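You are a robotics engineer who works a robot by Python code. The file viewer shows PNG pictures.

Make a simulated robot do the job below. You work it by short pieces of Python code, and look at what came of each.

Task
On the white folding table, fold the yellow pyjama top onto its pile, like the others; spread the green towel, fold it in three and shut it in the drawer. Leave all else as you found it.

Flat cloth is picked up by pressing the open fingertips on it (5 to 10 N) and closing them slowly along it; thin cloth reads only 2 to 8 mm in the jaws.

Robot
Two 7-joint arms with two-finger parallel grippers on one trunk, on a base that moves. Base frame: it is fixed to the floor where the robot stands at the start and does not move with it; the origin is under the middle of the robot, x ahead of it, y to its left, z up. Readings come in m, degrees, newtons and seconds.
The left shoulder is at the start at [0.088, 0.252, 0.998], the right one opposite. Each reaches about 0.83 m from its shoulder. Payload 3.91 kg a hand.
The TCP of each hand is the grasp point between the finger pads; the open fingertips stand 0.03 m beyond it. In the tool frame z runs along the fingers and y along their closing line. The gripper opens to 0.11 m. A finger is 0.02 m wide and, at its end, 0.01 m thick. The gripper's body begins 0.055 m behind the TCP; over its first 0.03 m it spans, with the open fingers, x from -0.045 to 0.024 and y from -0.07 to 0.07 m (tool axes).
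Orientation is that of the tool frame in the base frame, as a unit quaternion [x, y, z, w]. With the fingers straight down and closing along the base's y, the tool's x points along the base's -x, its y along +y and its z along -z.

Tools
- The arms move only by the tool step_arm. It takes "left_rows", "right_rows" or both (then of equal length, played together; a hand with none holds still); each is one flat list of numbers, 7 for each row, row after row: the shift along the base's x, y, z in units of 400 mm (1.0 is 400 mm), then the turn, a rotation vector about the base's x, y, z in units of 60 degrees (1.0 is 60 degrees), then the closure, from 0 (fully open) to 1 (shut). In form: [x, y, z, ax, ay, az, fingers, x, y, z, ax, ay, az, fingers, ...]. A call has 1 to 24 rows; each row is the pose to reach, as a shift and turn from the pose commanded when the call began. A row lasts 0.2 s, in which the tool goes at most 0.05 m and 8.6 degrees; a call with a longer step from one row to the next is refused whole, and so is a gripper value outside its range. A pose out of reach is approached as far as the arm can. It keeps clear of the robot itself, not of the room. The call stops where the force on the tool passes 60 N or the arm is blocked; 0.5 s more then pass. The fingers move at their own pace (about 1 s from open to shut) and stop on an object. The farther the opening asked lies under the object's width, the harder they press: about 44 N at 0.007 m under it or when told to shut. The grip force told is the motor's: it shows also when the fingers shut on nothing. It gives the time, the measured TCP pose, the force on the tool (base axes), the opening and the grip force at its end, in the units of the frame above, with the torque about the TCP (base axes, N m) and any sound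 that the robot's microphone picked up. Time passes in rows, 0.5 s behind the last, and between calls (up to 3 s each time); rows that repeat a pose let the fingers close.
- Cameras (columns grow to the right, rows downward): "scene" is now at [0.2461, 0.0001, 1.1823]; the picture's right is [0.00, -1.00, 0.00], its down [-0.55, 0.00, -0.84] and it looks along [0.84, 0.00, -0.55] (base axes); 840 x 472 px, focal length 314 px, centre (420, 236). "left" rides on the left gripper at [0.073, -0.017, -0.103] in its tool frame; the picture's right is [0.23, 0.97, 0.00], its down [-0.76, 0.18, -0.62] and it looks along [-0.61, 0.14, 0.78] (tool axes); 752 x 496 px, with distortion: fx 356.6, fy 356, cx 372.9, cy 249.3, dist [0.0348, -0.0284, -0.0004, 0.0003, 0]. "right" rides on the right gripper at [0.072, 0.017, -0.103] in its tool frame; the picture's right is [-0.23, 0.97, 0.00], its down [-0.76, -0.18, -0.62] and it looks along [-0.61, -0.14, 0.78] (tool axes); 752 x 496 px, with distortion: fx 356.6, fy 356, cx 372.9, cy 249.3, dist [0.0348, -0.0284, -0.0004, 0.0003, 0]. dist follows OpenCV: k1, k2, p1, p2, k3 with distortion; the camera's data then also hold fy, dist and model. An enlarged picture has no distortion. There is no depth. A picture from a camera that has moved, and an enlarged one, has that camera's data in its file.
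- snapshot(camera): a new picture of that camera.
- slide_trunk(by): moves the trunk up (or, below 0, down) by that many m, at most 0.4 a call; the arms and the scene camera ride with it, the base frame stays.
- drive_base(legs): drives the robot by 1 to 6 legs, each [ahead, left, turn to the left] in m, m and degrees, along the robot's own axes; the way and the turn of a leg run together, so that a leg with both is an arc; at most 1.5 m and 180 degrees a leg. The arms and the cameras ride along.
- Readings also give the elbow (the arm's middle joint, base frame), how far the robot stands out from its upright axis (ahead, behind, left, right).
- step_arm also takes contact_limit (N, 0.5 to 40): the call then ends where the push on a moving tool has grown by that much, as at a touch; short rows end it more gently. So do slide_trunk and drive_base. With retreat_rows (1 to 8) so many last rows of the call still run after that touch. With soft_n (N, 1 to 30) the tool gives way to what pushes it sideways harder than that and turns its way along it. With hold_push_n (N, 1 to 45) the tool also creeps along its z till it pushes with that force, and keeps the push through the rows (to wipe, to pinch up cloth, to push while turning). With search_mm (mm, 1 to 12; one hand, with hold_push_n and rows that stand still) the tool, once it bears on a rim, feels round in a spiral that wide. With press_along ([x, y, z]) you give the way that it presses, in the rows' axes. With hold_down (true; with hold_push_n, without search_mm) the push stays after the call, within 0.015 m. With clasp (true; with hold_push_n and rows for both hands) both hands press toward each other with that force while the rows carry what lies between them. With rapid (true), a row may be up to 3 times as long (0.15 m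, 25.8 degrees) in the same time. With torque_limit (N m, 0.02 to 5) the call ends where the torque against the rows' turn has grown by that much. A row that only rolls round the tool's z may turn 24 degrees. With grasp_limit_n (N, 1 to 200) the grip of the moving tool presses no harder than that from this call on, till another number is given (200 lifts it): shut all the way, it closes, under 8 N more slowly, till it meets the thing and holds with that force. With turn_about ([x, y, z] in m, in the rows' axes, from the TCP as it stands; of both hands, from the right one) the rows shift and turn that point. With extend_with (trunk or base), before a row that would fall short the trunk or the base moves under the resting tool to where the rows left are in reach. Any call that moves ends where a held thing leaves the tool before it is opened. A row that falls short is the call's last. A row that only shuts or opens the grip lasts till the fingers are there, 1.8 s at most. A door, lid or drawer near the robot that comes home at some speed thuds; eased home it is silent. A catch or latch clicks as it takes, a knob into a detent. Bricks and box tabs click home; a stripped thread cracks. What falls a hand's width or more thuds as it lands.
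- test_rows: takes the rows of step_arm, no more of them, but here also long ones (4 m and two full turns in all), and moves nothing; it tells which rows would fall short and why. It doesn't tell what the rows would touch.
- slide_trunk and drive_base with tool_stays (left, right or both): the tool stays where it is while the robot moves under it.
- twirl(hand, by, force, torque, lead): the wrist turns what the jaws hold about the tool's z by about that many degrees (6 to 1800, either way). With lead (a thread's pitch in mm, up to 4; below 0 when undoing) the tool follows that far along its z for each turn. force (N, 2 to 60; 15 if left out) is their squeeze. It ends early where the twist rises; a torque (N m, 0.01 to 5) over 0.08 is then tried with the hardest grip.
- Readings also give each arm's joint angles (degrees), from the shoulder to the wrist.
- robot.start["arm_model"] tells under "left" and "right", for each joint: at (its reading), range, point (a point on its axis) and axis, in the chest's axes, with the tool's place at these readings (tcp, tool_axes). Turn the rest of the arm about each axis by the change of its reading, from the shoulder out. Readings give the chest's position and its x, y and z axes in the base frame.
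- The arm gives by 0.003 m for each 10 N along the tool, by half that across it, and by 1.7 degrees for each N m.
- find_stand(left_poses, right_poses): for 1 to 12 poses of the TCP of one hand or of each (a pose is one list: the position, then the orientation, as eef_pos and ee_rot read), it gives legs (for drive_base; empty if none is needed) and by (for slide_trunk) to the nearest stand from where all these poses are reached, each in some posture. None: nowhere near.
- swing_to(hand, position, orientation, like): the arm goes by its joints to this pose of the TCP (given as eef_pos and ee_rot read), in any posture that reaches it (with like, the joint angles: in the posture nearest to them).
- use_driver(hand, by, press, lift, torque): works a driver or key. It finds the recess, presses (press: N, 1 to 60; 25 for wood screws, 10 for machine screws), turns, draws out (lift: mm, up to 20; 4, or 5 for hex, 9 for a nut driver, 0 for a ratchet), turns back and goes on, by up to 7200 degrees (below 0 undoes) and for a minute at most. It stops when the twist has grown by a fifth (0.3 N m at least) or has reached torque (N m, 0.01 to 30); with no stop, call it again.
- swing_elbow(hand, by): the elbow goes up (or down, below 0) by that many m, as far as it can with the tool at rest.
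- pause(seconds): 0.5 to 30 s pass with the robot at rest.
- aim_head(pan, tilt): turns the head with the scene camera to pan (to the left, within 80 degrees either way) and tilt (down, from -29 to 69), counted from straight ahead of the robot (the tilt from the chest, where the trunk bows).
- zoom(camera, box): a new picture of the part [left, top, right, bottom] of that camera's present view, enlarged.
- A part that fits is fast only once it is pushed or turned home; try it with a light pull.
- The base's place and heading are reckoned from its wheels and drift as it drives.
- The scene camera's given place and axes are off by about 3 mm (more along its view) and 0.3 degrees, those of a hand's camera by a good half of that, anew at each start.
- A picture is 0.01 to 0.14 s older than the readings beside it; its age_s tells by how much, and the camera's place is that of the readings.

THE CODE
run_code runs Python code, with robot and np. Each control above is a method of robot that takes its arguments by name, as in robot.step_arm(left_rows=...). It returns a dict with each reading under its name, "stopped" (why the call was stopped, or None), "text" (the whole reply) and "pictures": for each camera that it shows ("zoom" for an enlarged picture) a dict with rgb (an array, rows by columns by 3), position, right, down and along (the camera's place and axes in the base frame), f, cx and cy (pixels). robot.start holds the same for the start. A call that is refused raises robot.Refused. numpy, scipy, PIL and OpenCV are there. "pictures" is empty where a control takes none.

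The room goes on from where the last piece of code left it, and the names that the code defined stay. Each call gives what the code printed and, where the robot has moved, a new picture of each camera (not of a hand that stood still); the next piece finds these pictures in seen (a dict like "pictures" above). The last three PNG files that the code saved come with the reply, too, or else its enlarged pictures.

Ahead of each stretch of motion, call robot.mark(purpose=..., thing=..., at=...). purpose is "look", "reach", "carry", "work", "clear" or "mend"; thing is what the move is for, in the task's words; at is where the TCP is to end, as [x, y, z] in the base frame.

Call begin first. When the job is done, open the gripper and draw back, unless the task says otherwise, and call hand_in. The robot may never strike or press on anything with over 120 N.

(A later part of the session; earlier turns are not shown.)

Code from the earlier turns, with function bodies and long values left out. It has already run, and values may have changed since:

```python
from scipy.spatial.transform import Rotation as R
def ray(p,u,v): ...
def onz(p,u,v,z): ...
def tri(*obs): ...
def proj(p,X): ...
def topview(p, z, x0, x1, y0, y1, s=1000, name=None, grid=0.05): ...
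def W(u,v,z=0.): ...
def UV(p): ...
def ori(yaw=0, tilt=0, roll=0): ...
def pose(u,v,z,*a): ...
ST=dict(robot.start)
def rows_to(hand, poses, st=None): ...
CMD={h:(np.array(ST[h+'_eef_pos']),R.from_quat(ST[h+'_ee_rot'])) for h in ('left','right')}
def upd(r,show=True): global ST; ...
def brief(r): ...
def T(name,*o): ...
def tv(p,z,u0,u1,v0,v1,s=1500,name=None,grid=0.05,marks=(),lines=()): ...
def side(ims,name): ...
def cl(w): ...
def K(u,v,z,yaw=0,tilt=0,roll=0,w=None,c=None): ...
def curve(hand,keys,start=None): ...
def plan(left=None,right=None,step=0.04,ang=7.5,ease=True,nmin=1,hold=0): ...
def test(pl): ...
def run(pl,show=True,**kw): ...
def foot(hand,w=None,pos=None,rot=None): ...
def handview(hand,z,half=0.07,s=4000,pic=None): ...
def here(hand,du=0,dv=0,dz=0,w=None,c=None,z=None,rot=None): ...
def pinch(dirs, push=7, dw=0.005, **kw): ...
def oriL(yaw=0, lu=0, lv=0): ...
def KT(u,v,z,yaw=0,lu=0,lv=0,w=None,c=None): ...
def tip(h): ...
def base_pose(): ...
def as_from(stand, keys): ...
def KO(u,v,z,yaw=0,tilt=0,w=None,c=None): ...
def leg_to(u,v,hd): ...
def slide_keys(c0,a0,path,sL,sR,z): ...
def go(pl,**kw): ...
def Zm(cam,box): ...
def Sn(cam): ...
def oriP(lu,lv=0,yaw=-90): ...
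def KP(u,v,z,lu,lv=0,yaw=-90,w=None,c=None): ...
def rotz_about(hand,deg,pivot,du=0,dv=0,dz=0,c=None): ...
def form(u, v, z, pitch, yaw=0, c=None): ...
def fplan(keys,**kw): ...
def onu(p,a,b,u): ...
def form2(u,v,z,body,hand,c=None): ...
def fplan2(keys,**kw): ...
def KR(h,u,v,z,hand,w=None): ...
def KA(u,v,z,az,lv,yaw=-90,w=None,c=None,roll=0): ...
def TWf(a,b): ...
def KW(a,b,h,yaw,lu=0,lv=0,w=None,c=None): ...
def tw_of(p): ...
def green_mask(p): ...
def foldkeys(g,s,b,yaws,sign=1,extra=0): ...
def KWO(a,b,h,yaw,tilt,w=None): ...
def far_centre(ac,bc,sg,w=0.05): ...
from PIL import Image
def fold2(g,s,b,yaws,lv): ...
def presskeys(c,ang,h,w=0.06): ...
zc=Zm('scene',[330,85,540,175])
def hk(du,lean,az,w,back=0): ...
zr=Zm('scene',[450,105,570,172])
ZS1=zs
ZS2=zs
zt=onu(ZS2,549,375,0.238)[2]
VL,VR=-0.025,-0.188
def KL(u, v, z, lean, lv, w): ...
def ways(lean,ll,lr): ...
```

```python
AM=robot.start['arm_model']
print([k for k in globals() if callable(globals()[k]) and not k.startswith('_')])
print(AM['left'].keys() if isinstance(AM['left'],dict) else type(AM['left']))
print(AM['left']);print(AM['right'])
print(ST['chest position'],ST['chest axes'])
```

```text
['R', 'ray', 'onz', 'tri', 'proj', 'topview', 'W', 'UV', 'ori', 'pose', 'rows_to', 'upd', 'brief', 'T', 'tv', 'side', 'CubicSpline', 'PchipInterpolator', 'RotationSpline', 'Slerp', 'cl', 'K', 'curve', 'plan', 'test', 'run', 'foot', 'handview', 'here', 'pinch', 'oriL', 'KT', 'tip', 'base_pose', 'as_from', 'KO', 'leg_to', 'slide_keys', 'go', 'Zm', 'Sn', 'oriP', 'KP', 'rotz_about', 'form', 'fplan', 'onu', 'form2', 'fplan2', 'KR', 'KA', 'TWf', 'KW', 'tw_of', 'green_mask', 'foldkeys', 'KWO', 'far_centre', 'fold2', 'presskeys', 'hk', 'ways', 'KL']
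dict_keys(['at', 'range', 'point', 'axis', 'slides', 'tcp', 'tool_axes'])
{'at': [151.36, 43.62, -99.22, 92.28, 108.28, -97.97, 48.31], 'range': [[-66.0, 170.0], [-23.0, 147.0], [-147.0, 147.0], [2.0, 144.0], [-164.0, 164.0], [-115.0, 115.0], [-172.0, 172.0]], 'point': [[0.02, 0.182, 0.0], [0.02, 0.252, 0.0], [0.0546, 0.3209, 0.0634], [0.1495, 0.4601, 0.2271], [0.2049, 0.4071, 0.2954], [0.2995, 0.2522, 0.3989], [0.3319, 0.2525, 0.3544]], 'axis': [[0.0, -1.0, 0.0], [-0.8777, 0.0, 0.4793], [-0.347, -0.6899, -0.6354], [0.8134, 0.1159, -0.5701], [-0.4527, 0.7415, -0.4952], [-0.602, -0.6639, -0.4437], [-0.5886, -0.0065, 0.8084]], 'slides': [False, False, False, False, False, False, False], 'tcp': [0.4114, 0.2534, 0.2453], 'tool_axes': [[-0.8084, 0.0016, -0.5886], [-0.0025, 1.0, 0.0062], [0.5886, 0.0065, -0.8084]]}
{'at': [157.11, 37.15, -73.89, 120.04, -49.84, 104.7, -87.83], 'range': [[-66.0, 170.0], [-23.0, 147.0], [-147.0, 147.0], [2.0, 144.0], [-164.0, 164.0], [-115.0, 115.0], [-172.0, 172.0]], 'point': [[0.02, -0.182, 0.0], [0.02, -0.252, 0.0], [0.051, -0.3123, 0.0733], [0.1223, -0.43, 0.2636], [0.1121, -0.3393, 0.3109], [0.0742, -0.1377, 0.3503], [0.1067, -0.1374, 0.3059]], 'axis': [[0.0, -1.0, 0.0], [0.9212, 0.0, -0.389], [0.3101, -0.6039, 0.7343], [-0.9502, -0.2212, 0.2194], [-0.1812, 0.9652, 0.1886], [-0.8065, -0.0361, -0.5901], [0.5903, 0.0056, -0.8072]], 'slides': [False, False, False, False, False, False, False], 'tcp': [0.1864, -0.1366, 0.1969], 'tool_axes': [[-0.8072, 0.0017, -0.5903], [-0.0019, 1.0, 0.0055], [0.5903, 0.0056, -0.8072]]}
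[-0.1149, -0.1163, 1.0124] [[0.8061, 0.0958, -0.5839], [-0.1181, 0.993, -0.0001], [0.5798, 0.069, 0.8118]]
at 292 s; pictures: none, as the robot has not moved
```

```python
from scipy.optimize import least_squares
def FK(h,q,chest=None):
    m=AM[h];Rm=np.eye(3);t=np.zeros(3);pts=[]
    for i in range(7):
        p=np.array(m['point'][i]);a=np.array(m['axis'][i]);a=a/np.linalg.norm(a)
        pts.append(Rm@p+t)
        Ri=R.from_rotvec(a*np.radians(q[i]-m['at'][i])).as_matrix()
        t=Rm@(p-Ri@p)+t;Rm=Rm@Ri
    C=np.array(ST['chest axes']).T;c=np.array(ST['chest position'])
    tcp=C@(Rm@np.array(m['tcp'])+t)+c
    rot=R.from_matrix(C@Rm@np.array(m['tool_axes']).T)
    return tcp,rot,[C@p+c for p in pts]
for h in ('left','right'):
    p,r,pts=FK(h,ST[h+'_joint angles']);print(p-CMD[h][0],np.degrees((r*CMD[h][1].inv()).magnitude()),pts[3],ST[h+'_elbow'])
def IK(h,key,q0,q3=None):
    def f(q):
        p,r,_=FK(h,q);e=list((p-key[0])*100)+list((r*key[1].inv()).as_rotvec()*20)
        e.append(0 if q3 is None else (q[2]-q3)*0.2)
        return np.r_[e,(q-np.array(q0))*1e-4]
    s=least_squares(f,np.array(q0,float));return s.x,np.linalg.norm(s.fun[:6])
for h,v,lvs in (('left',VL,(-6,-15)),('right',VR,(4,10))):
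  for lv in lvs:
    for nm,k in (('clamp',KL(0.51,v,0.81,72,lv,0.04)),('lift',KP(0.47,v,0.96,55,lv)),('in',KP(0.39,v,0.73,27,lv))):
        for q3 in (-110,-90,-70,-50,-30):
            q,e=IK(h,k,[110,30,q3,100,20 if h=='left' else -160,-50 if h=='left' else 50,0],q3)
            print(h,lv,nm,q.round(0),round(e,2),'elbow',UV(FK(h,q)[2][3]).round(2))
```

```text
[-0.     -0.0001 -0.0003] 0.082581911591311 [-0.2263  0.4544  1.0254] [-0.2268, 0.4539, 1.026]
[-0.0002 -0.0003 -0.0005] 0.06810846865908651 [ 0.1719 -0.5758  1.0955] [0.1711, -0.576, 1.0961]
left -6 clamp [ 127.   26. -110.  100.    9.  -64.   15.] 0.0 elbow [0.2  0.27 1.  ]
left -6 clamp [112.  28. -90. 100.   4. -66.  -1.] 0.0 elbow [0.19 0.28 0.93]
left -6 clamp [ 96.  26. -70. 100.  -1. -66. -18.] 0.0 elbow [0.17 0.27 0.86]
left -6 clamp [ 82.  18. -50. 100.  -6. -65. -36.] 0.0 elbow [0.13 0.23 0.79]
left -6 clamp [ 69.   3. -30. 100. -12. -62. -59.] 0.0 elbow [0.09 0.15 0.74]
left -6 lift [ 154.   27. -110.  105.   56.  -62.   -1.] 0.0 elbow [0.17 0.28 1.14]
left -6 lift [138.  29. -90. 105.  49. -74. -11.] 0.0 elbow [0.19 0.29 1.06]
left -6 lift [121.  27. -70. 105.  40. -85. -22.] 0.0 elbow [0.2  0.28 0.99]
left -6 lift [106.  19. -50. 105.  28. -95. -37.] 0.0 elbow [0.2  0.23 0.91]
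left -6 lift [  93.    3.  -30.  105.    9. -102.  -58.] 0.0 elbow [0.18 0.15 0.84]
left -6 in [ 131.   27. -110.  105.   62.  -62.   -3.] 0.0 elbow [0.2  0.28 1.02]
left -6 in [115.  30. -90. 105.  54. -75. -12.] 0.0 elbow [0.19 0.29 0.94]
left -6 in [ 99.  27. -70. 105.  45. -87. -22.] 0.0 elbow [0.17 0.28 0.87]
left -6 in [ 83.  19. -50. 105.  32. -98. -36.] 0.0 elbow [0.14 0.24 0.8 ]
left -6 in [  70.    3.  -30.  105.   12. -107.  -57.] 0.0 elbow [0.1  0.15 0.74]
left -15 clamp [ 127.   31. -110.  101.    5.  -52.   16.] 0.0 elbow [0.19 0.3  1.  ]
left -15 clamp [112.  33. -90. 101.   5. -53.  -2.] 0.0 elbow [0.18 0.31 0.93]
left -15 clamp [ 96.  31. -70. 101.   5. -54. -19.] 0.0 elbow [0.16 0.29 0.86]
left -15 clamp [ 82.  23. -50. 101.   4. -55. -39.] 0.0 elbow [0.13 0.26 0.8 ]
left -15 clamp [ 70.   9. -30. 101.   2. -56. -63.] 0.0 elbow [0.1  0.19 0.74]
left -15 lift [ 153.   32. -110.  106.   56.  -51.   -5.] 0.0 elbow [0.16 0.3  1.13]
left -15 lift [137.  35. -90. 106.  52. -63. -15.] 0.0 elbow [0.17 0.31 1.06]
left -15 lift [121.  32. -70. 106.  46. -74. -25.] 0.0 elbow [0.18 0.3  0.99]
left -15 lift [106.  24. -50. 106.  37. -85. -38.] 0.0 elbow [0.19 0.27 0.91]
left -15 lift [ 93.  10. -30. 106.  22. -95. -56.] 0.0 elbow [0.18 0.19 0.84]
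left -15 in [ 130.   32. -110.  107.   62.  -52.   -7.] 0.0 elbow [0.18 0.3  1.01]
left -15 in [114.  35. -90. 107.  57. -65. -16.] 0.0 elbow [0.17 0.32 0.94]
left -15 in [ 98.  32. -70. 107.  50. -76. -25.] 0.0 elbow [0.16 0.3  0.87]
left -15 in [ 83.  25. -50. 107.  41. -88. -36.] 0.0 elbow [0.13 0.27 0.8 ]
left -15 in [  70.   10.  -30.  107.   25. -100.  -54.] 0.0 elbow [0.1  0.19 0.74]
right 4 clamp [ 127.   26. -110.  100. -170.   66.   15.] 0.0 elbow [ 0.2  -0.47  1.  ]
right 4 clamp [ 112.   28.  -90.  100. -176.   68.   -1.] 0.0 elbow [ 0.19 -0.49  0.93]
right 4 clamp [  96.   26.  -70.  100. -181.   68.  -18.] 0.0 elbow [ 0.17 -0.47  0.86]
right 4 clamp [  82.   18.  -50.  100. -187.   67.  -36.] 0.0 elbow [ 0.13 -0.44  0.79]
right 4 clamp [  69.    3.  -30.  100. -194.   63.  -58.] 0.0 elbow [ 0.09 -0.36  0.74]
right 4 lift [ 154.   27. -110.  105. -124.   64.   -1.] 0.0 elbow [ 0.17 -0.48  1.14]
right 4 lift [ 138.   30.  -90.  105. -131.   76.  -11.] 0.0 elbow [ 0.19 -0.49  1.06]
right 4 lift [ 122.   27.  -70.  105. -141.   87.  -22.] 0.0 elbow [ 0.2  -0.48  0.99]
right 4 lift [ 106.   19.  -50.  105. -153.   97.  -37.] 0.0 elbow [ 0.2  -0.44  0.91]
right 4 lift [  93.    3.  -30.  105. -172.  103.  -58.] 0.0 elbow [ 0.18 -0.36  0.84]
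right 4 in [ 131.   27. -110.  106. -118.   64.   -3.] 0.0 elbow [ 0.2  -0.48  1.02]
right 4 in [ 115.   30.  -90.  106. -126.   77.  -12.] 0.0 elbow [ 0.19 -0.49  0.94]
right 4 in [  99.   27.  -70.  106. -136.   89.  -22.] 0.0 elbow [ 0.17 -0.48  0.87]
right 4 in [  83.   19.  -50.  106. -149.  100.  -36.] 0.0 elbow [ 0.14 -0.44  0.8 ]
right 4 in [  70.    3.  -30.  106. -169.  108.  -57.] 0.0 elbow [ 0.1  -0.36  0.74]
right 10 clamp [ 127.   29. -110.  101. -173.   58.   15.] 0.0 elbow [ 0.19 -0.49  1.  ]
right 10 clamp [ 112.   32.  -90.  101. -175.   60.   -2.] 0.0 elbow [ 0.18 -0.5   0.93]
right 10 clamp [  96.   29.  -70.  101. -178.   60.  -18.] 0.0 elbow [ 0.16 -0.49  0.86]
right 10 clamp [  82.   22.  -50.  101. -181.   61.  -37.] 0.0 elbow [ 0.13 -0.46  0.79]
right 10 clamp [  70.    8.  -30.  101. -185.   60.  -60.] 0.0 elbow [ 0.1  -0.38  0.74]
right 10 lift [ 153.   31. -110.  106. -124.   57.   -3.] 0.0 elbow [ 0.16 -0.5   1.13]
right 10 lift [ 137.   33.  -90.  106. -130.   69.  -13.] 0.0 elbow [ 0.18 -0.51  1.06]
right 10 lift [ 121.   31.  -70.  106. -137.   80.  -24.] 0.0 elbow [ 0.19 -0.5   0.99]
right 10 lift [ 106.   23.  -50.  106. -147.   90.  -37.] 0.0 elbow [ 0.19 -0.46  0.91]
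right 10 lift [  93.    8.  -30.  106. -163.   99.  -56.] 0.0 elbow [ 0.18 -0.38  0.84]
right 10 in [ 131.   31. -110.  107. -118.   58.   -5.] 0.0 elbow [ 0.19 -0.5   1.02]
right 10 in [ 115.   33.  -90.  107. -124.   70.  -14.] 0.0 elbow [ 0.18 -0.51  0.95]
right 10 in [  99.   31.  -70.  107. -132.   82.  -23.] 0.0 elbow [ 0.16 -0.5   0.87]
right 10 in [  83.   23.  -50.  107. -143.   93.  -36.] 0.0 elbow [ 0.13 -0.46  0.8 ]
right 10 in [  70.    8.  -30.  107. -160.  104.  -55.] 0.0 elbow [ 0.1  -0.38  0.74]
at 292 s; pictures: none, as the robot has not moved
```

```python
VL,VR=-0.022,-0.191
t=tip('left')
tail=[KL(0.435,VL,0.797,71,-6,0.08),KL(0.509,VL,0.785,71,-6,0.08),KL(0.51,VL,0.827,71,-6,0.008),KP(0.47,VL,0.96,55,-6)]
head=[KP(t[0],t[1],t[2],65,0,w=0.034),KP(0.183,0.334,0.759,58,-11,w=0.038)]
V={'A':[KP(0.195,0.33,0.84,55,-22,w=0.045),KP(0.32,0.22,0.872,65,-18,w=0.06),KP(0.41,0.05,0.866,70,-10,w=0.075)],
   'B':[KP(0.195,0.32,0.84,60,-30,w=0.045),KP(0.31,0.17,0.872,70,-30,w=0.06),KP(0.40,0.03,0.862,72,-18,w=0.075)],
   'C':[KP(0.195,0.335,0.84,50,-15,w=0.045),KP(0.35,0.27,0.872,65,-8,w=0.06),KP(0.43,0.08,0.872,70,-6,w=0.075)]}
for n,mid in V.items():
    print(n,test(plan(left=head+mid+tail[:1])),test(plan(left=head+mid+tail)))
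```

```text
A (19, 'left hand would fall short: row 19 (row 19: joint 1, 2 at its end (1 is at the shoulder); short by 0.006 m and 0.0 degrees; another posture of the arm reaches the last pose; with extend_with the robot looks for a place from which the rows are in reach)') (27, 'left hand would fall short: row 16, 17, 18, 19, 20, 21, 22, 23, 24 (row 16: joint 1, 2 at its end (1 is at the shoulder); short by 0.008 m and 0.0 degrees; another posture of the arm reaches the last pose; with extend_with the robot looks for a place from which the rows are in reach)')
B (19, 'left hand would fall short: row 19 (row 19: joint 1, 2 at its end (1 is at the shoulder); short by 0.005 m and 1.0 degrees; another posture of the arm reaches the last pose; with extend_with the robot looks for a place from which the rows are in reach)') (27, 'left hand would fall short: row 16, 17, 18, 19, 20, 21, 22, 23, 24 (row 16: joint 1, 2 at its end (1 is at the shoulder); short by 0.006 m and 1.0 degrees; another posture of the arm reaches the last pose; with extend_with the robot looks for a place from which the rows are in reach)')
C (20, 'left hand would fall short: row 20 (row 20: joint 1, 2 at its end (1 is at the shoulder); short by 0.007 m and 0.0 degrees; another posture of the arm reaches the last pose; with extend_with the robot looks for a place from which the rows are in reach)') (28, 'left hand would fall short: row 16, 17, 18, 19, 20, 21, 22, 23, 24 (row 16: joint 1, 2 at its end (1 is at the shoulder); short by 0.008 m and 0.0 degrees; another posture of the arm reaches the last pose; with extend_with the robot looks for a place from which the rows are in reach)')
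at 292 s; pictures: scene
```

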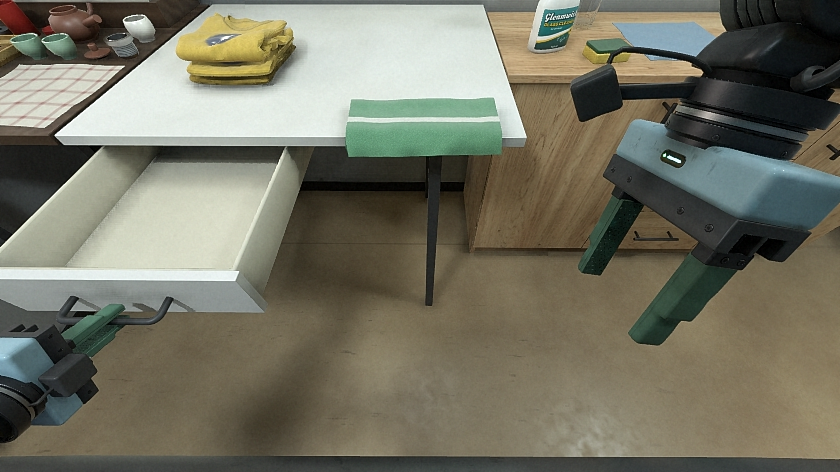

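```python
kl=head+[KP(0.193,0.33,0.842,55,-22,w=0.045),KP(0.30,0.20,0.882,63,-20,w=0.06)]
kr=[KP(0.167,-0.275,0.925,-17,12,w=0.07),KP(0.20,-0.268,0.912,0,12,w=0.07),KP(0.31,-0.235,0.885,36,9,w=0.075),KL(0.435,VR,0.797,71,4,0.08)]
pl=plan(left=kl,right=kr)
pl['left']=[head[0]]+pl['left'];pl['right']=[here('right')]+pl['right']
print([ (UV(p[0]).round(3).tolist(),round(p[2],2)) for p in pl['left'][:7]])
print(test(pl))
```

```text
[([0.19, 0.329, 0.753], 0.69), ([0.19, 0.329, 0.752], 0.89), ([0.19, 0.329, 0.753], 0.69), ([0.177, 0.333, 0.759], 0.67), ([0.16, 0.339, 0.771], 0.66), ([0.158, 0.34, 0.784], 0.65), ([0.16, 0.341, 0.801], 0.63)]
(16, 'every row is in reach')
at 292 s; pictures: scene
```

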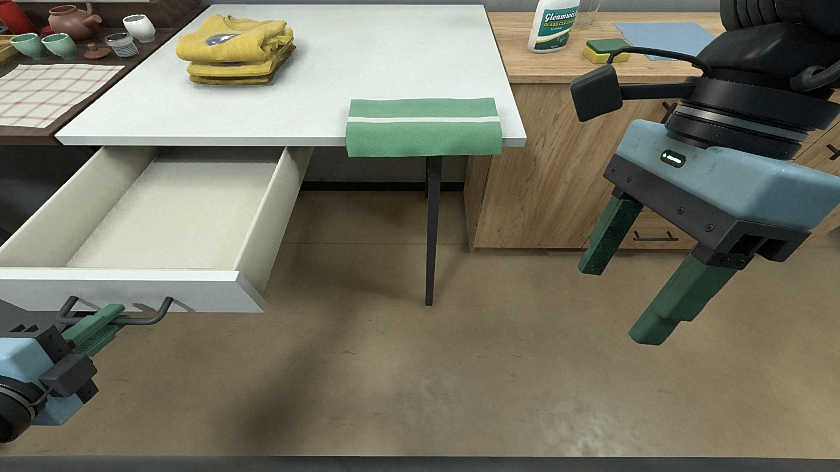

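```python
del pl['left'][1]; del pl['right'][1]
print([UV(p[0]+p[1].apply([0,0,0.03])).round(3).tolist() for p in pl['left']])
robot.mark(purpose='reach',thing='green towel',at=[float(x) for x in KL(0.51,VR,0.827,71,4,0.008)[0]])
r=go(pl)
print(ST['left_elbow'],ST['right_elbow'])
rest=[KP(0.39,0.04,0.866,69,-11,w=0.075)]+tail
print(test(plan(left=rest)))
```

```text
[[0.217, 0.329, 0.74], [0.217, 0.328, 0.74], [0.203, 0.33, 0.745], [0.185, 0.334, 0.755], [0.183, 0.334, 0.768], [0.184, 0.334, 0.785], [0.186, 0.333, 0.804], [0.188, 0.332, 0.822], [0.192, 0.331, 0.837], [0.198, 0.327, 0.848], [0.212, 0.312, 0.858], [0.233, 0.286, 0.867], [0.259, 0.252, 0.875], [0.286, 0.218, 0.88], [0.3, 0.2, 0.882]]
t 296.8 stopped: None base [-0.1858, -0.1236, 6.6]
  left uv [0.2718 0.2113 0.8966] F [0.3, -1.1, 0.1] w 0.0582 g 0.1 q [36.3, 114.0, -18.4, 143.4, -1.9, -24.2, 25.5]
  right uv [ 0.4197 -0.1923  0.8445] F [0.6, 0.3, 0.5] w 0.0806 g 0.1 q [147.8, 18.5, -133.5, 115.3, -163.7, 71.8, 39.1]
  extra {"left joints allow a turn about the tool's z of": [260.0, -190.0], "right joints allow a turn about the tool's z of": [130.0, -220.0]}
[-0.139, 0.445, 1.1279] [0.2449, -0.4131, 1.104]
(17, 'left hand would fall short: row 2, 8, 9, 10, 11, 12, 13, 14, 15, 16, 17 (row 2: joint 4 at its end (1 is at the shoulder); short by 0.036 m and 2.0 degrees; another posture of the arm reaches the last pose; with extend_with the robot looks for a place from which the rows are in reach)')
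at 297 s; pictures: scene, right, left
```

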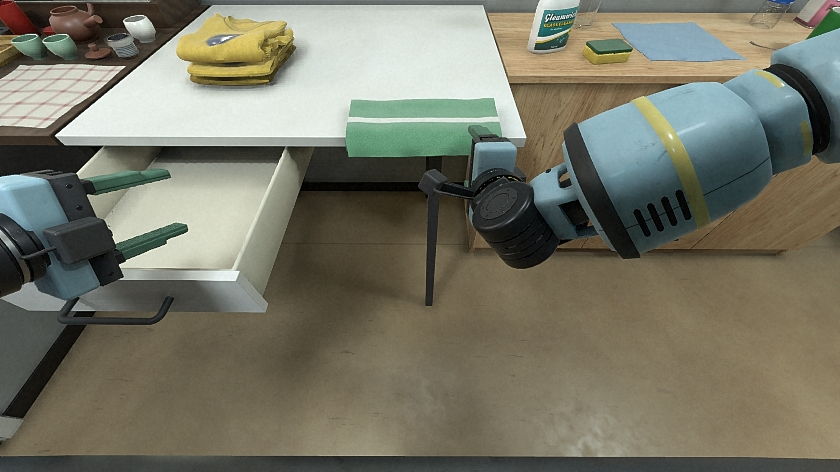

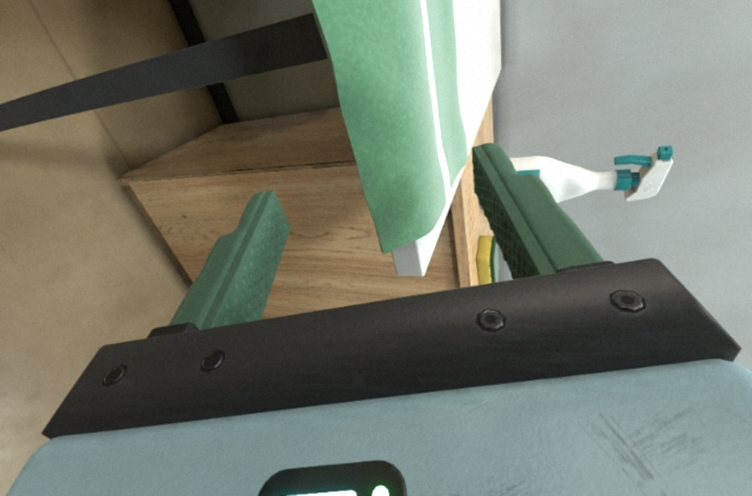

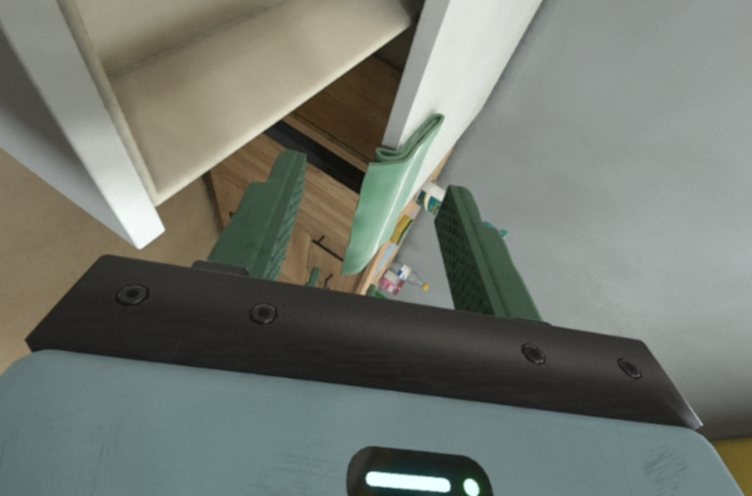

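```python
q0=np.array(ST['left_joint angles'])
kpre=KL(0.425,VL,0.803,71,-6,0.08)
for q3 in (-100,-115):
    q1,e=IK('left',kpre,[120,27,q3,112,7,-70,8],q3);print(q1.round(1),e)
    for f in np.linspace(0,1,11):
        p,r,pts=FK('left',q0+(q1-q0)*f)
        low=[p+r.apply(x) for x in ([0,-0.04,0.03],[0.024,-0.07,-0.055],[-0.045,-0.07,-0.055],[0.1,-0.035,-0.1])]
        print(round(f,1),UV(p+r.apply([0,0,0.03])).round(3),'low z',round(min(x[2] for x in low),3),'wrist',UV(pts[5]).round(2),'elbow',UV(pts[3]).round(2))
ZL=Zm('left',[330,95,470,187]);Image.fromarray(ZL['rgb']).save('a.png')
```

```text
[ 120.    31.9 -100.   117.3    7.2  -77.9    7.8] 3.319818280400856e-07
0.0 [0.297 0.201 0.883] low z 0.848 wrist [0.11 0.28 0.98] elbow [-0.09  0.46  1.13]
0.1 [0.317 0.238 0.883] low z 0.845 wrist [0.12 0.29 0.96] elbow [-0.1   0.47  1.08]
0.2 [0.334 0.259 0.872] low z 0.829 wrist [0.13 0.29 0.94] elbow [-0.1   0.48  1.03]
0.3 [0.352 0.261 0.855] low z 0.81 wrist [0.14 0.28 0.92] elbow [-0.08  0.48  0.99]
0.4 [0.371 0.245 0.837] low z 0.793 wrist [0.16 0.26 0.9 ] elbow [-0.06  0.48  0.95]
0.5 [0.39  0.212 0.822] low z 0.781 wrist [0.18 0.23 0.89] elbow [-0.02  0.46  0.92]
0.6 [0.408 0.168 0.813] low z 0.774 wrist [0.2  0.19 0.89] elbow [0.02 0.44 0.9 ]
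0.7 [0.422 0.117 0.811] low z 0.773 wrist [0.22 0.14 0.89] elbow [0.07 0.41 0.9 ]
0.8 [0.431 0.065 0.815] low z 0.778 wrist [0.23 0.09 0.9 ] elbow [0.11 0.38 0.91]
0.9 [0.436 0.018 0.825] low z 0.788 wrist [0.23 0.04 0.9 ] elbow [0.15 0.34 0.93]
1.0 [ 0.438 -0.022  0.841] low z 0.801 wrist [0.23 0.   0.91] elbow [0.18 0.3  0.97]
[ 133.3   28.3 -115.   117.3   11.1  -75.8   20.9] 6.128599651227344e-07
0.0 [0.297 0.201 0.883] low z 0.848 wrist [0.11 0.28 0.98] elbow [-0.09  0.46  1.13]
0.1 [0.316 0.239 0.881] low z 0.842 wrist [0.12 0.29 0.96] elbow [-0.1   0.47  1.08]
0.2 [0.332 0.256 0.867] low z 0.824 wrist [0.13 0.29 0.94] elbow [-0.1   0.48  1.03]
0.3 [0.35  0.251 0.847] low z 0.805 wrist [0.14 0.28 0.92] elbow [-0.08  0.48  0.98]
0.4 [0.37  0.225 0.827] low z 0.788 wrist [0.16 0.25 0.9 ] elbow [-0.05  0.47  0.95]
0.5 [0.389 0.183 0.813] low z 0.777 wrist [0.19 0.21 0.89] elbow [-0.    0.46  0.92]
0.6 [0.404 0.132 0.806] low z 0.773 wrist [0.2  0.17 0.89] elbow [0.04 0.43 0.91]
0.7 [0.415 0.079 0.805] low z 0.773 wrist [0.22 0.12 0.89] elbow [0.09 0.4  0.92]
0.8 [0.422 0.033 0.81 ] low z 0.777 wrist [0.23 0.07 0.9 ] elbow [0.14 0.37 0.95]
0.9 [ 0.429 -0.002  0.821] low z 0.786 wrist [0.23 0.03 0.91] elbow [0.17 0.33 0.98]
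1.0 [ 0.438 -0.022  0.841] low z 0.801 wrist [0.23 0.   0.91] elbow [0.19 0.28 1.03]
at 297 s; pictures: a.png
```

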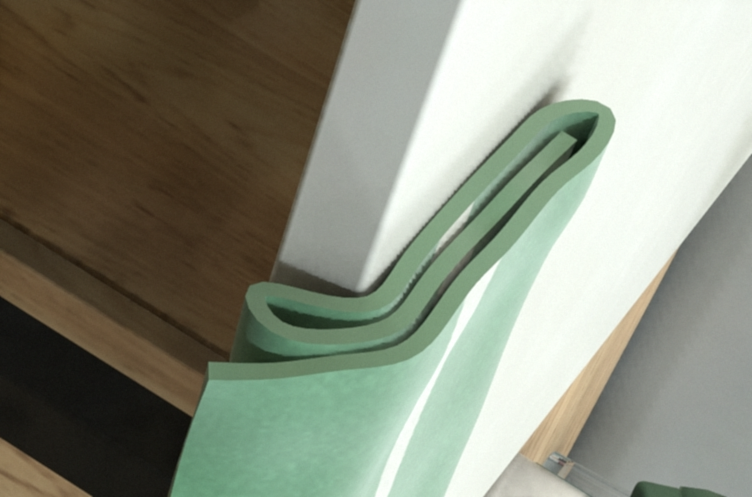

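```python
def onv(p,a,b,v):
    o,d=ray(p,a,b);o=UV(o);d=UV(d);return o+d*(v-o[1])/d[1]
pts={'fold1 end':(252,288),'fold1 end2':(245,310),'bottom outer':(290,287),'bottom at edge':(360,296),'mid outer':(300,345),'flap end':(210,363),'flap end top':(209,378),'flap bend':(415,362),'far fold':(610,115),'far bottom':(560,102),'table edge low':(276,275),'table edge top':(362,290)}
for v in (0.028,):
  for k,(x,y) in pts.items(): print(k,onv(ZL,x,y,v).round(4))
T('flap L',(ZL,209,372),(zc,75,343))
T('far L',(ZL,605,108),(zc,87,115))
```

```text
fold1 end [0.5032 0.028  0.8062]
fold1 end2 [0.4964 0.028  0.8085]
bottom outer [0.5095 0.028  0.8122]
bottom at edge [0.5185 0.028  0.8253]
mid outer [0.496  0.028  0.8228]
flap end [0.4778 0.028  0.811 ]
flap end top [0.4741 0.028  0.8131]
flap bend [0.5097 0.028  0.8443]
far fold [0.6196 0.028  0.8415]
far bottom [0.6141 0.028  0.8298]
table edge low [0.5105 0.028  0.808 ]
table edge top [0.5204 0.028  0.8247]
flap L [0.4793 0.0238 0.8105] [0.0003, 0.0003]
far L [0.6151 0.0319 0.8402] [0.0003, 0.0003]
at 297 s; pictures: none, as the robot has not moved
```

```python
r=upd(robot.swing_elbow(hand='left',by=-0.17))
print(ST['left_elbow'])
tail=[KL(0.435,VL,0.795,71,-6,0.08),KL(0.511,VL,0.787,71,-6,0.08),KL(0.512,VL,0.827,71,-6,0.008),KP(0.47,VL,0.96,55,-6)]
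mid=[KP(0.385,0.06,0.872,69,-12,w=0.075)]
n,tx=test(plan(left=mid+tail));print(n,tx)
if tx.startswith('every'):
    r=go(plan(left=mid+tail[:1]));print(ST['left_elbow'])
```

```text
t 300.3 stopped: None base [-0.1858, -0.1236, 6.6]
  left uv [0.2722 0.2105 0.8966] F [0.4, -1.2, -0.2] w 0.0582 g 0.0 q [129.9, 95.3, -99.2, 143.6, 39.5, -33.9, -27.6]
  right uv [ 0.4198 -0.1924  0.8445] F [1.2, 0.4, 1.0] w 0.0806 g 0.0 q [148.1, 18.6, -133.4, 115.4, -163.5, 71.8, 39.0]
  extra {'left hand out of reach, approached as far as the arm can': 'row 1'}
[-0.169, 0.4671, 0.9952]
17 every row is in reach
t 302.5 stopped: None base [-0.1858, -0.1236, 6.6]
  left uv [ 0.4197 -0.0188  0.842 ] F [0.3, -0.7, -0.3] w 0.0803 g 0.0 q [119.1, 31.5, -99.6, 115.0, 7.0, -76.1, 7.3]
  right uv [ 0.4198 -0.1924  0.8446] F [0.9, 0.4, 0.8] w 0.0806 g 0.1 q [148.1, 18.5, -133.4, 115.4, -163.5, 71.8, 38.9]
  extra {"left joints allow a turn about the tool's z of": [220.0, -250.0]}
[0.1481, 0.3192, 0.9601]
at 303 s; pictures: scene, left
```

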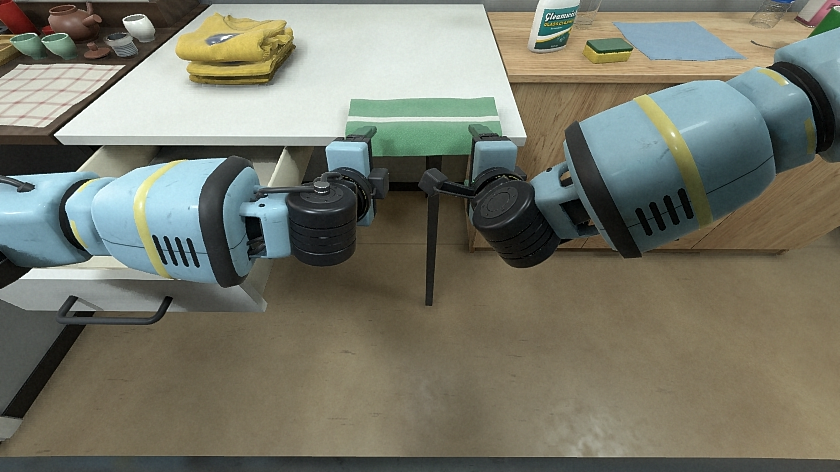

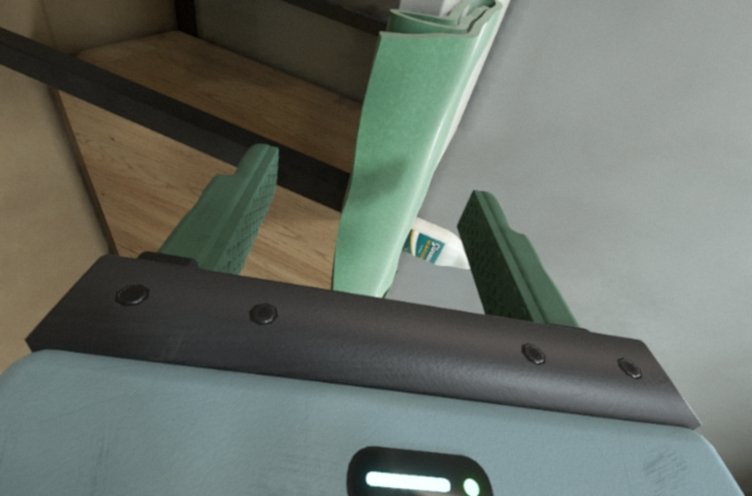

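```python
ZR=Zm('right',[340,200,480,292]);ZL2=Zm('left',[360,0,520,105])
side([Image.fromarray(ZL2['rgb']),Image.fromarray(ZR['rgb'])],'a.png')
```

```text
at 303 s; pictures: a.png
```

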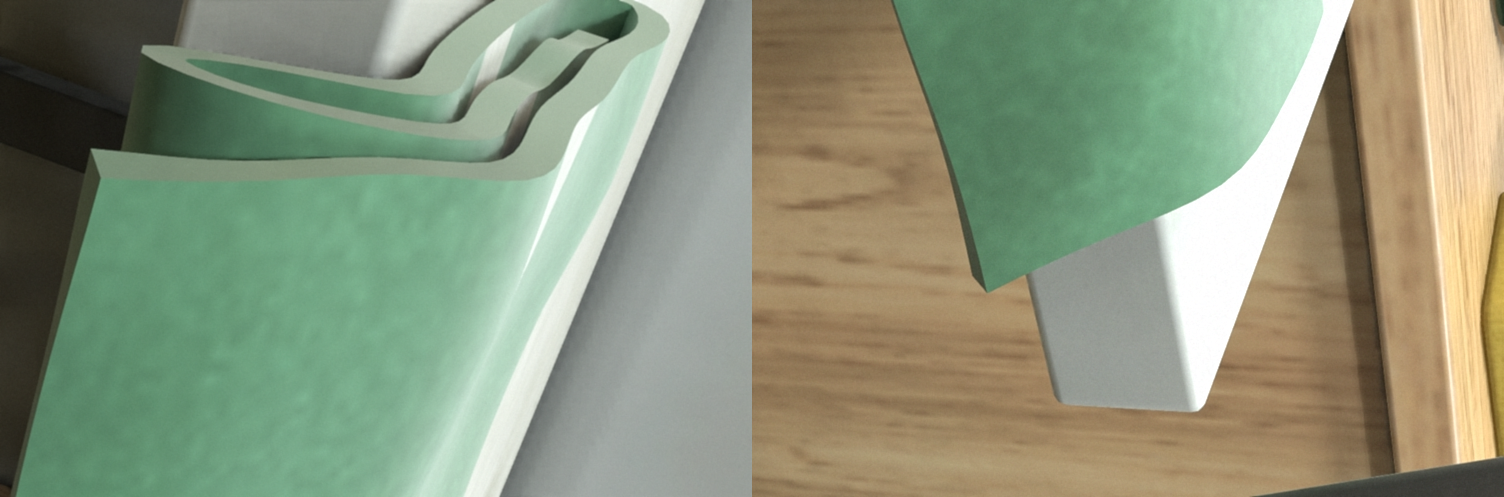

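```python
T('corner top',(ZR,1200-752,409),(zr,1377-840,228));T('corner low',(ZR,1059-752,403),(zr,1358-840,291))
T('flap R',(ZR,987-752,291),(zr,1199-840,345))
T('flap L',(ZL2,100,179),(ZL,209,379));T('fold1 L',(ZL2,143,50),(ZL,252,288));T('bottom at edge',(ZL2,405,77),(ZL,362,296))
print(tip('left'),tip('right'))
```

```text
corner top [ 0.5094 -0.2889  0.8273] [0.0001, 0.0001]
corner low [ 0.5103 -0.2896  0.8075] [0.0002, 0.0002]
flap R [ 0.4693 -0.239   0.822 ] [0.0001, 0.0001]
flap L [0.4754 0.0263 0.8125] [0.0001, 0.0001]
fold1 L [0.4995 0.0314 0.807 ] [0.0004, 0.0004]
bottom at edge [0.5118 0.0343 0.8281] [0.0005, 0.0005]
[ 0.4478 -0.0219  0.8321] [ 0.4481 -0.1903  0.8349]
at 303 s; pictures: none, as the robot has not moved
```

```python
UL,UR=0.5085,0.5050
ka={'left':KL(UL-0.001,VL,0.790,71,-6,0.078),'right':KL(UR-0.001,VR,0.791,71,4,0.078)}
pl=plan(left=[ka['left']],right=[ka['right']],step=0.022)
for f in np.linspace(0,1,9)[1:]:
    w=0.078+(0.008-0.078)*f;z=0.790+(0.828-0.790)*f
    pl['left'].append(KL(UL-0.001*(1-f),VL,z,71,-6,w));pl['right'].append(KL(UR-0.001*(1-f),VR,z+0.001,71,4,w))
for h in pl:
    k=pl[h][-1];pl[h]+=[(k[0],k[1],1.0)]*2
robot.mark(purpose='reach',thing='green towel',at=[float(x) for x in pl['left'][-1][0]])
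r=go(pl)
print(tip('left'),tip('right'))
a=Zm('left',[280,0,580,198]);b=Zm('right',[230,60,530,258])
side([Image.fromarray(a['rgb']),Image.fromarray(b['rgb'])],'a.png')
```

```text
t 305.9 stopped: None base [-0.1858, -0.1236, 6.6]
  left uv [ 0.4816 -0.019   0.8424] F [1.0, -1.2, 0.5] w 0.0125 g 28.7 q [119.9, 28.4, -99.4, 101.7, 7.8, -65.9, 6.0]
  right uv [ 0.4784 -0.1934  0.843 ] F [1.5, 0.5, 1.1] w 0.013 g 28.5 q [143.9, 18.9, -130.4, 102.8, -163.7, 62.9, 33.1]
  extra {'left_mean force': [1.07, -1.06, 0.82], 'right_mean force': [1.48, 0.46, 1.31], "left joints allow a turn about the tool's z of": [220.0, -250.0], "right joints allow a turn about the tool's z of": [140.0, -220.0]}
[ 0.5099 -0.0222  0.833 ] [ 0.5067 -0.1914  0.8333]
at 306 s; pictures: scene, right, left, a.png
```

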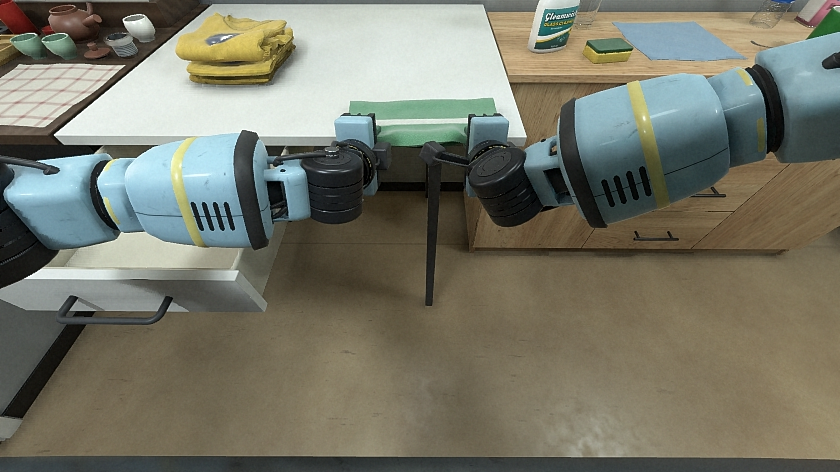

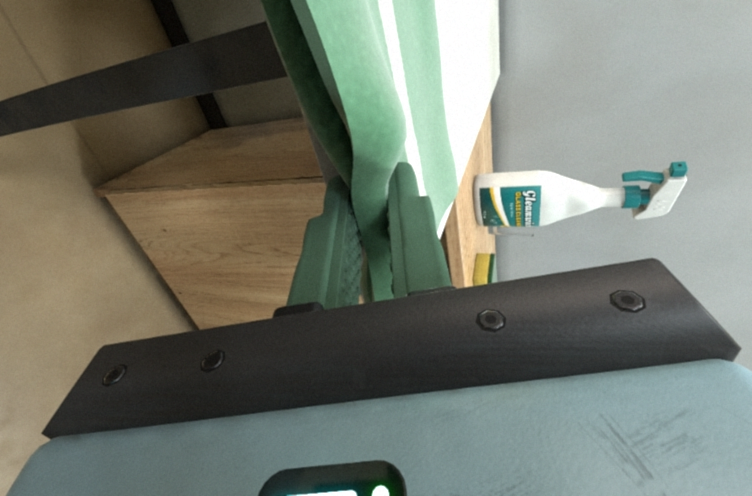

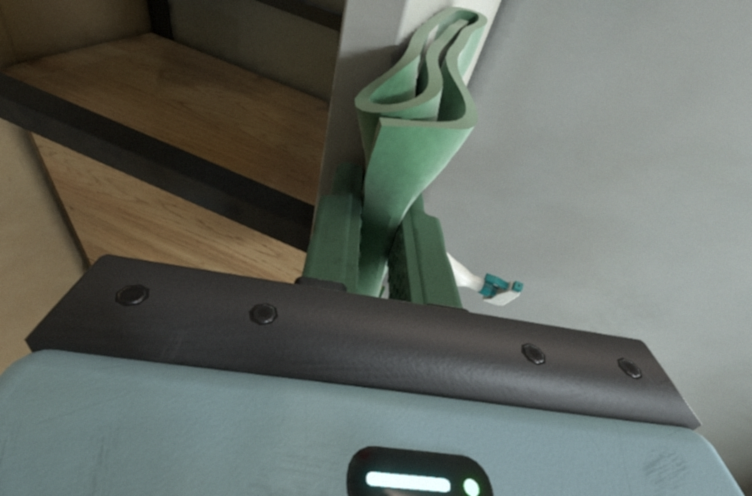

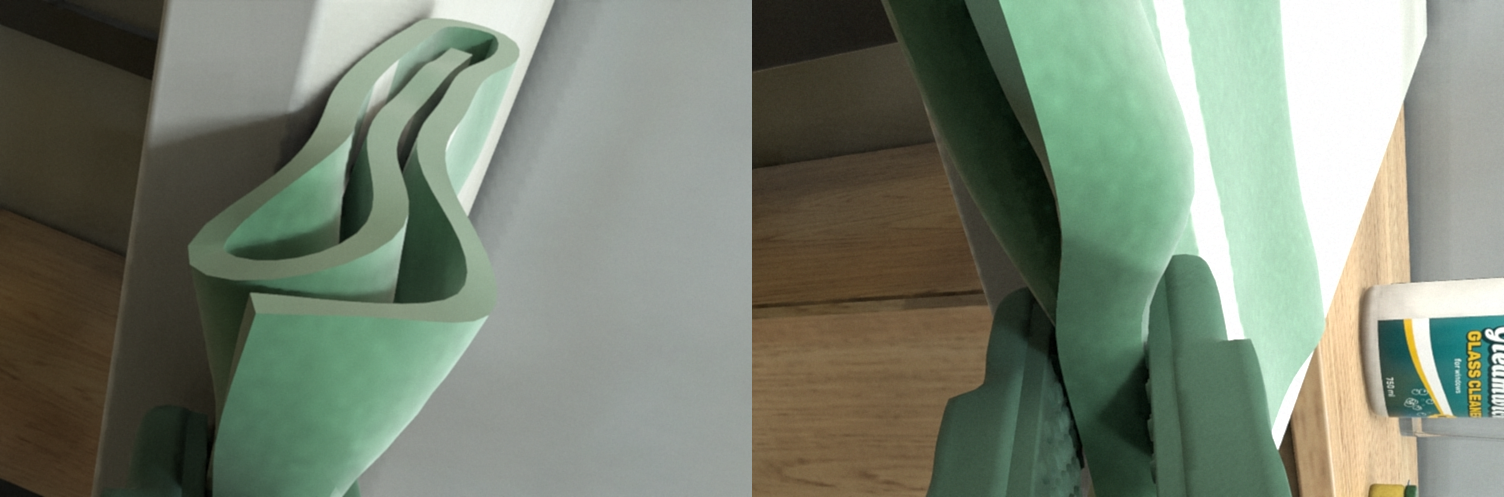

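```python
p=Sn('scene')
for (x,y) in [(135,252),(25,415),(10,440),(112,300)]: print('floor',UV(onz(p,x,y,0)).round(2))
tl,tr=tip('left'),tip('right')
def both(du,z,lean,dv=0): return KP(tl[0]+du,tl[1]+dv,z,lean,-6),KP(tr[0]+du,tr[1]+dv,z,lean,4)
ks=[both(0.0,0.865,68),both(-0.004,0.925,60),both(-0.025,0.962,52),both(-0.058,0.965,50)]
pl=plan(left=[k[0] for k in ks],right=[k[1] for k in ks],step=0.02,ang=4)
robot.mark(purpose='carry',thing='green towel',at=[float(x) for x in KP(0.39,0.40,0.73,27,-6)[0]])
r=go(pl)
z=Zm('scene',[300,20,560,166]);Image.fromarray(z['rgb']).save('a.png')
```

```text
floor [0.84 1.18 0.  ]
floor [0.2  1.17 0.  ]
floor [0.13 1.17 0.  ]
floor [0.61 1.14 0.  ]
t 308.6 stopped: None base [-0.1858, -0.1236, 6.6]
  left uv [ 0.4291 -0.0186  0.9841] F [0.5, -1.1, -0.3] w 0.0125 g 28.8 q [138.7, 29.9, -87.4, 105.0, 56.8, -77.4, -14.1]
  right uv [ 0.4256 -0.1943  0.9839] F [0.4, 0.7, 0.5] w 0.0127 g 28.5 q [153.4, 29.3, -105.4, 106.5, -116.9, 67.7, -5.8]
  extra {"left joints allow a turn about the tool's z of": [170.0, -250.0], "right joints allow a turn about the tool's z of": [220.0, -170.0]}
at 309 s; pictures: scene, right, left, a.png
```

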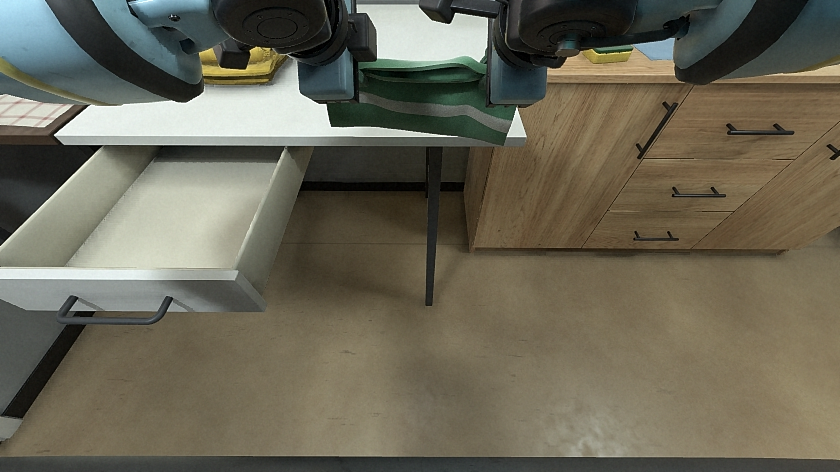

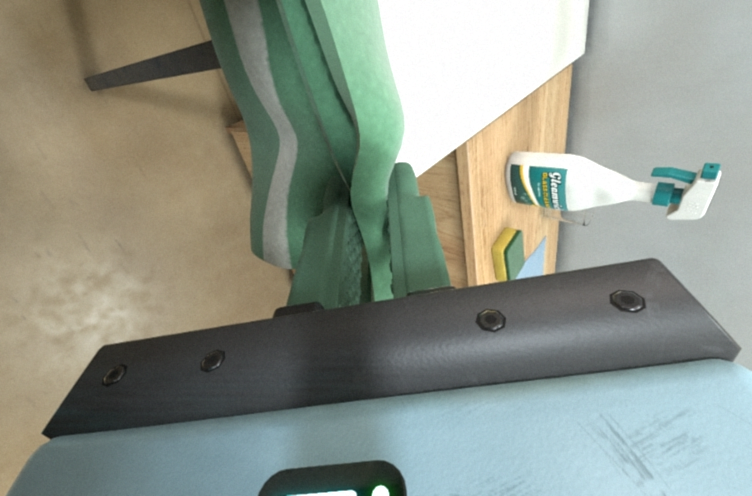

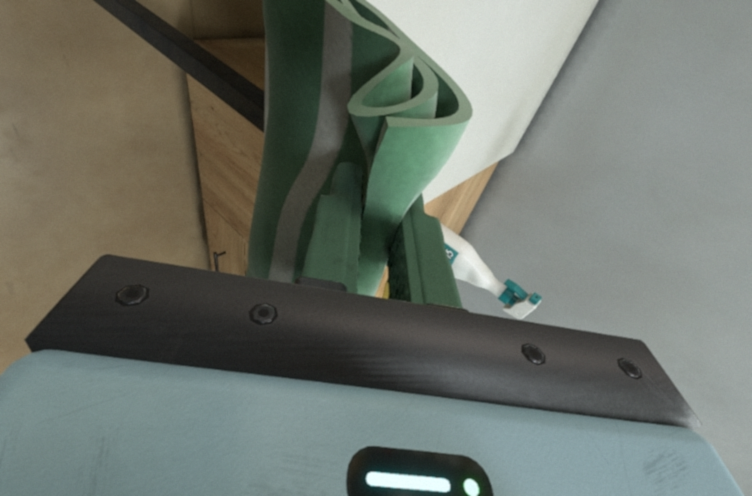

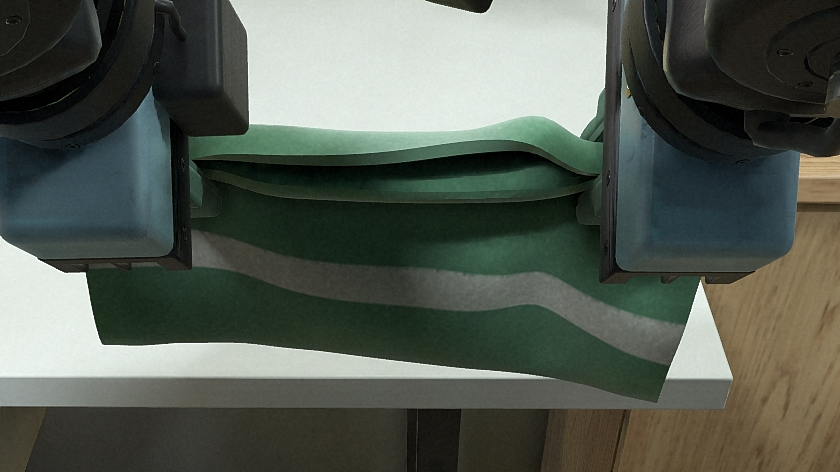

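```python
for u in (0.42,0.45,0.48): print(u,onu(z,102,344,u).round(3),onu(z,657,402,u).round(3))
b0=UV(base_pose()[0])
lg=leg_to(b0[0],b0[1]+0.427,0.0);print(lg)
r=upd(robot.drive_base(legs=[lg]))
print(UV(base_pose()[0]),tip('left'),tip('right'))
ZD=Zm('scene',[240,40,600,242]);Image.fromarray(ZD['rgb']).save('a.png')
```

```text
0.42 [0.42  0.021 0.906] [ 0.42  -0.223  0.877]
0.45 [0.45  0.031 0.887] [ 0.45  -0.232  0.856]
0.48 [0.48  0.04  0.868] [ 0.48  -0.242  0.834]
[-0.00037262779530080145, 0.42699989160696256, 0.10000000000000053]
t 315.1 stopped: None base [-0.2396, 0.2923, 6.5]
  left uv [0.4277 0.3981 0.9842] F [0.3, -0.8, -0.3] w 0.0125 g 27.8 q [138.7, 29.9, -87.4, 105.0, 56.8, -77.4, -14.2]
  right uv [0.4235 0.2226 0.9837] F [0.4, 0.4, 0.4] w 0.0127 g 28.3 q [153.4, 29.3, -105.4, 106.5, -116.9, 67.7, -5.8]
[-0.2039  0.3183  0.    ] [0.4503 0.3949 0.9648] [0.4464 0.2247 0.9644]
at 315 s; pictures: scene, right, left, a.png
```

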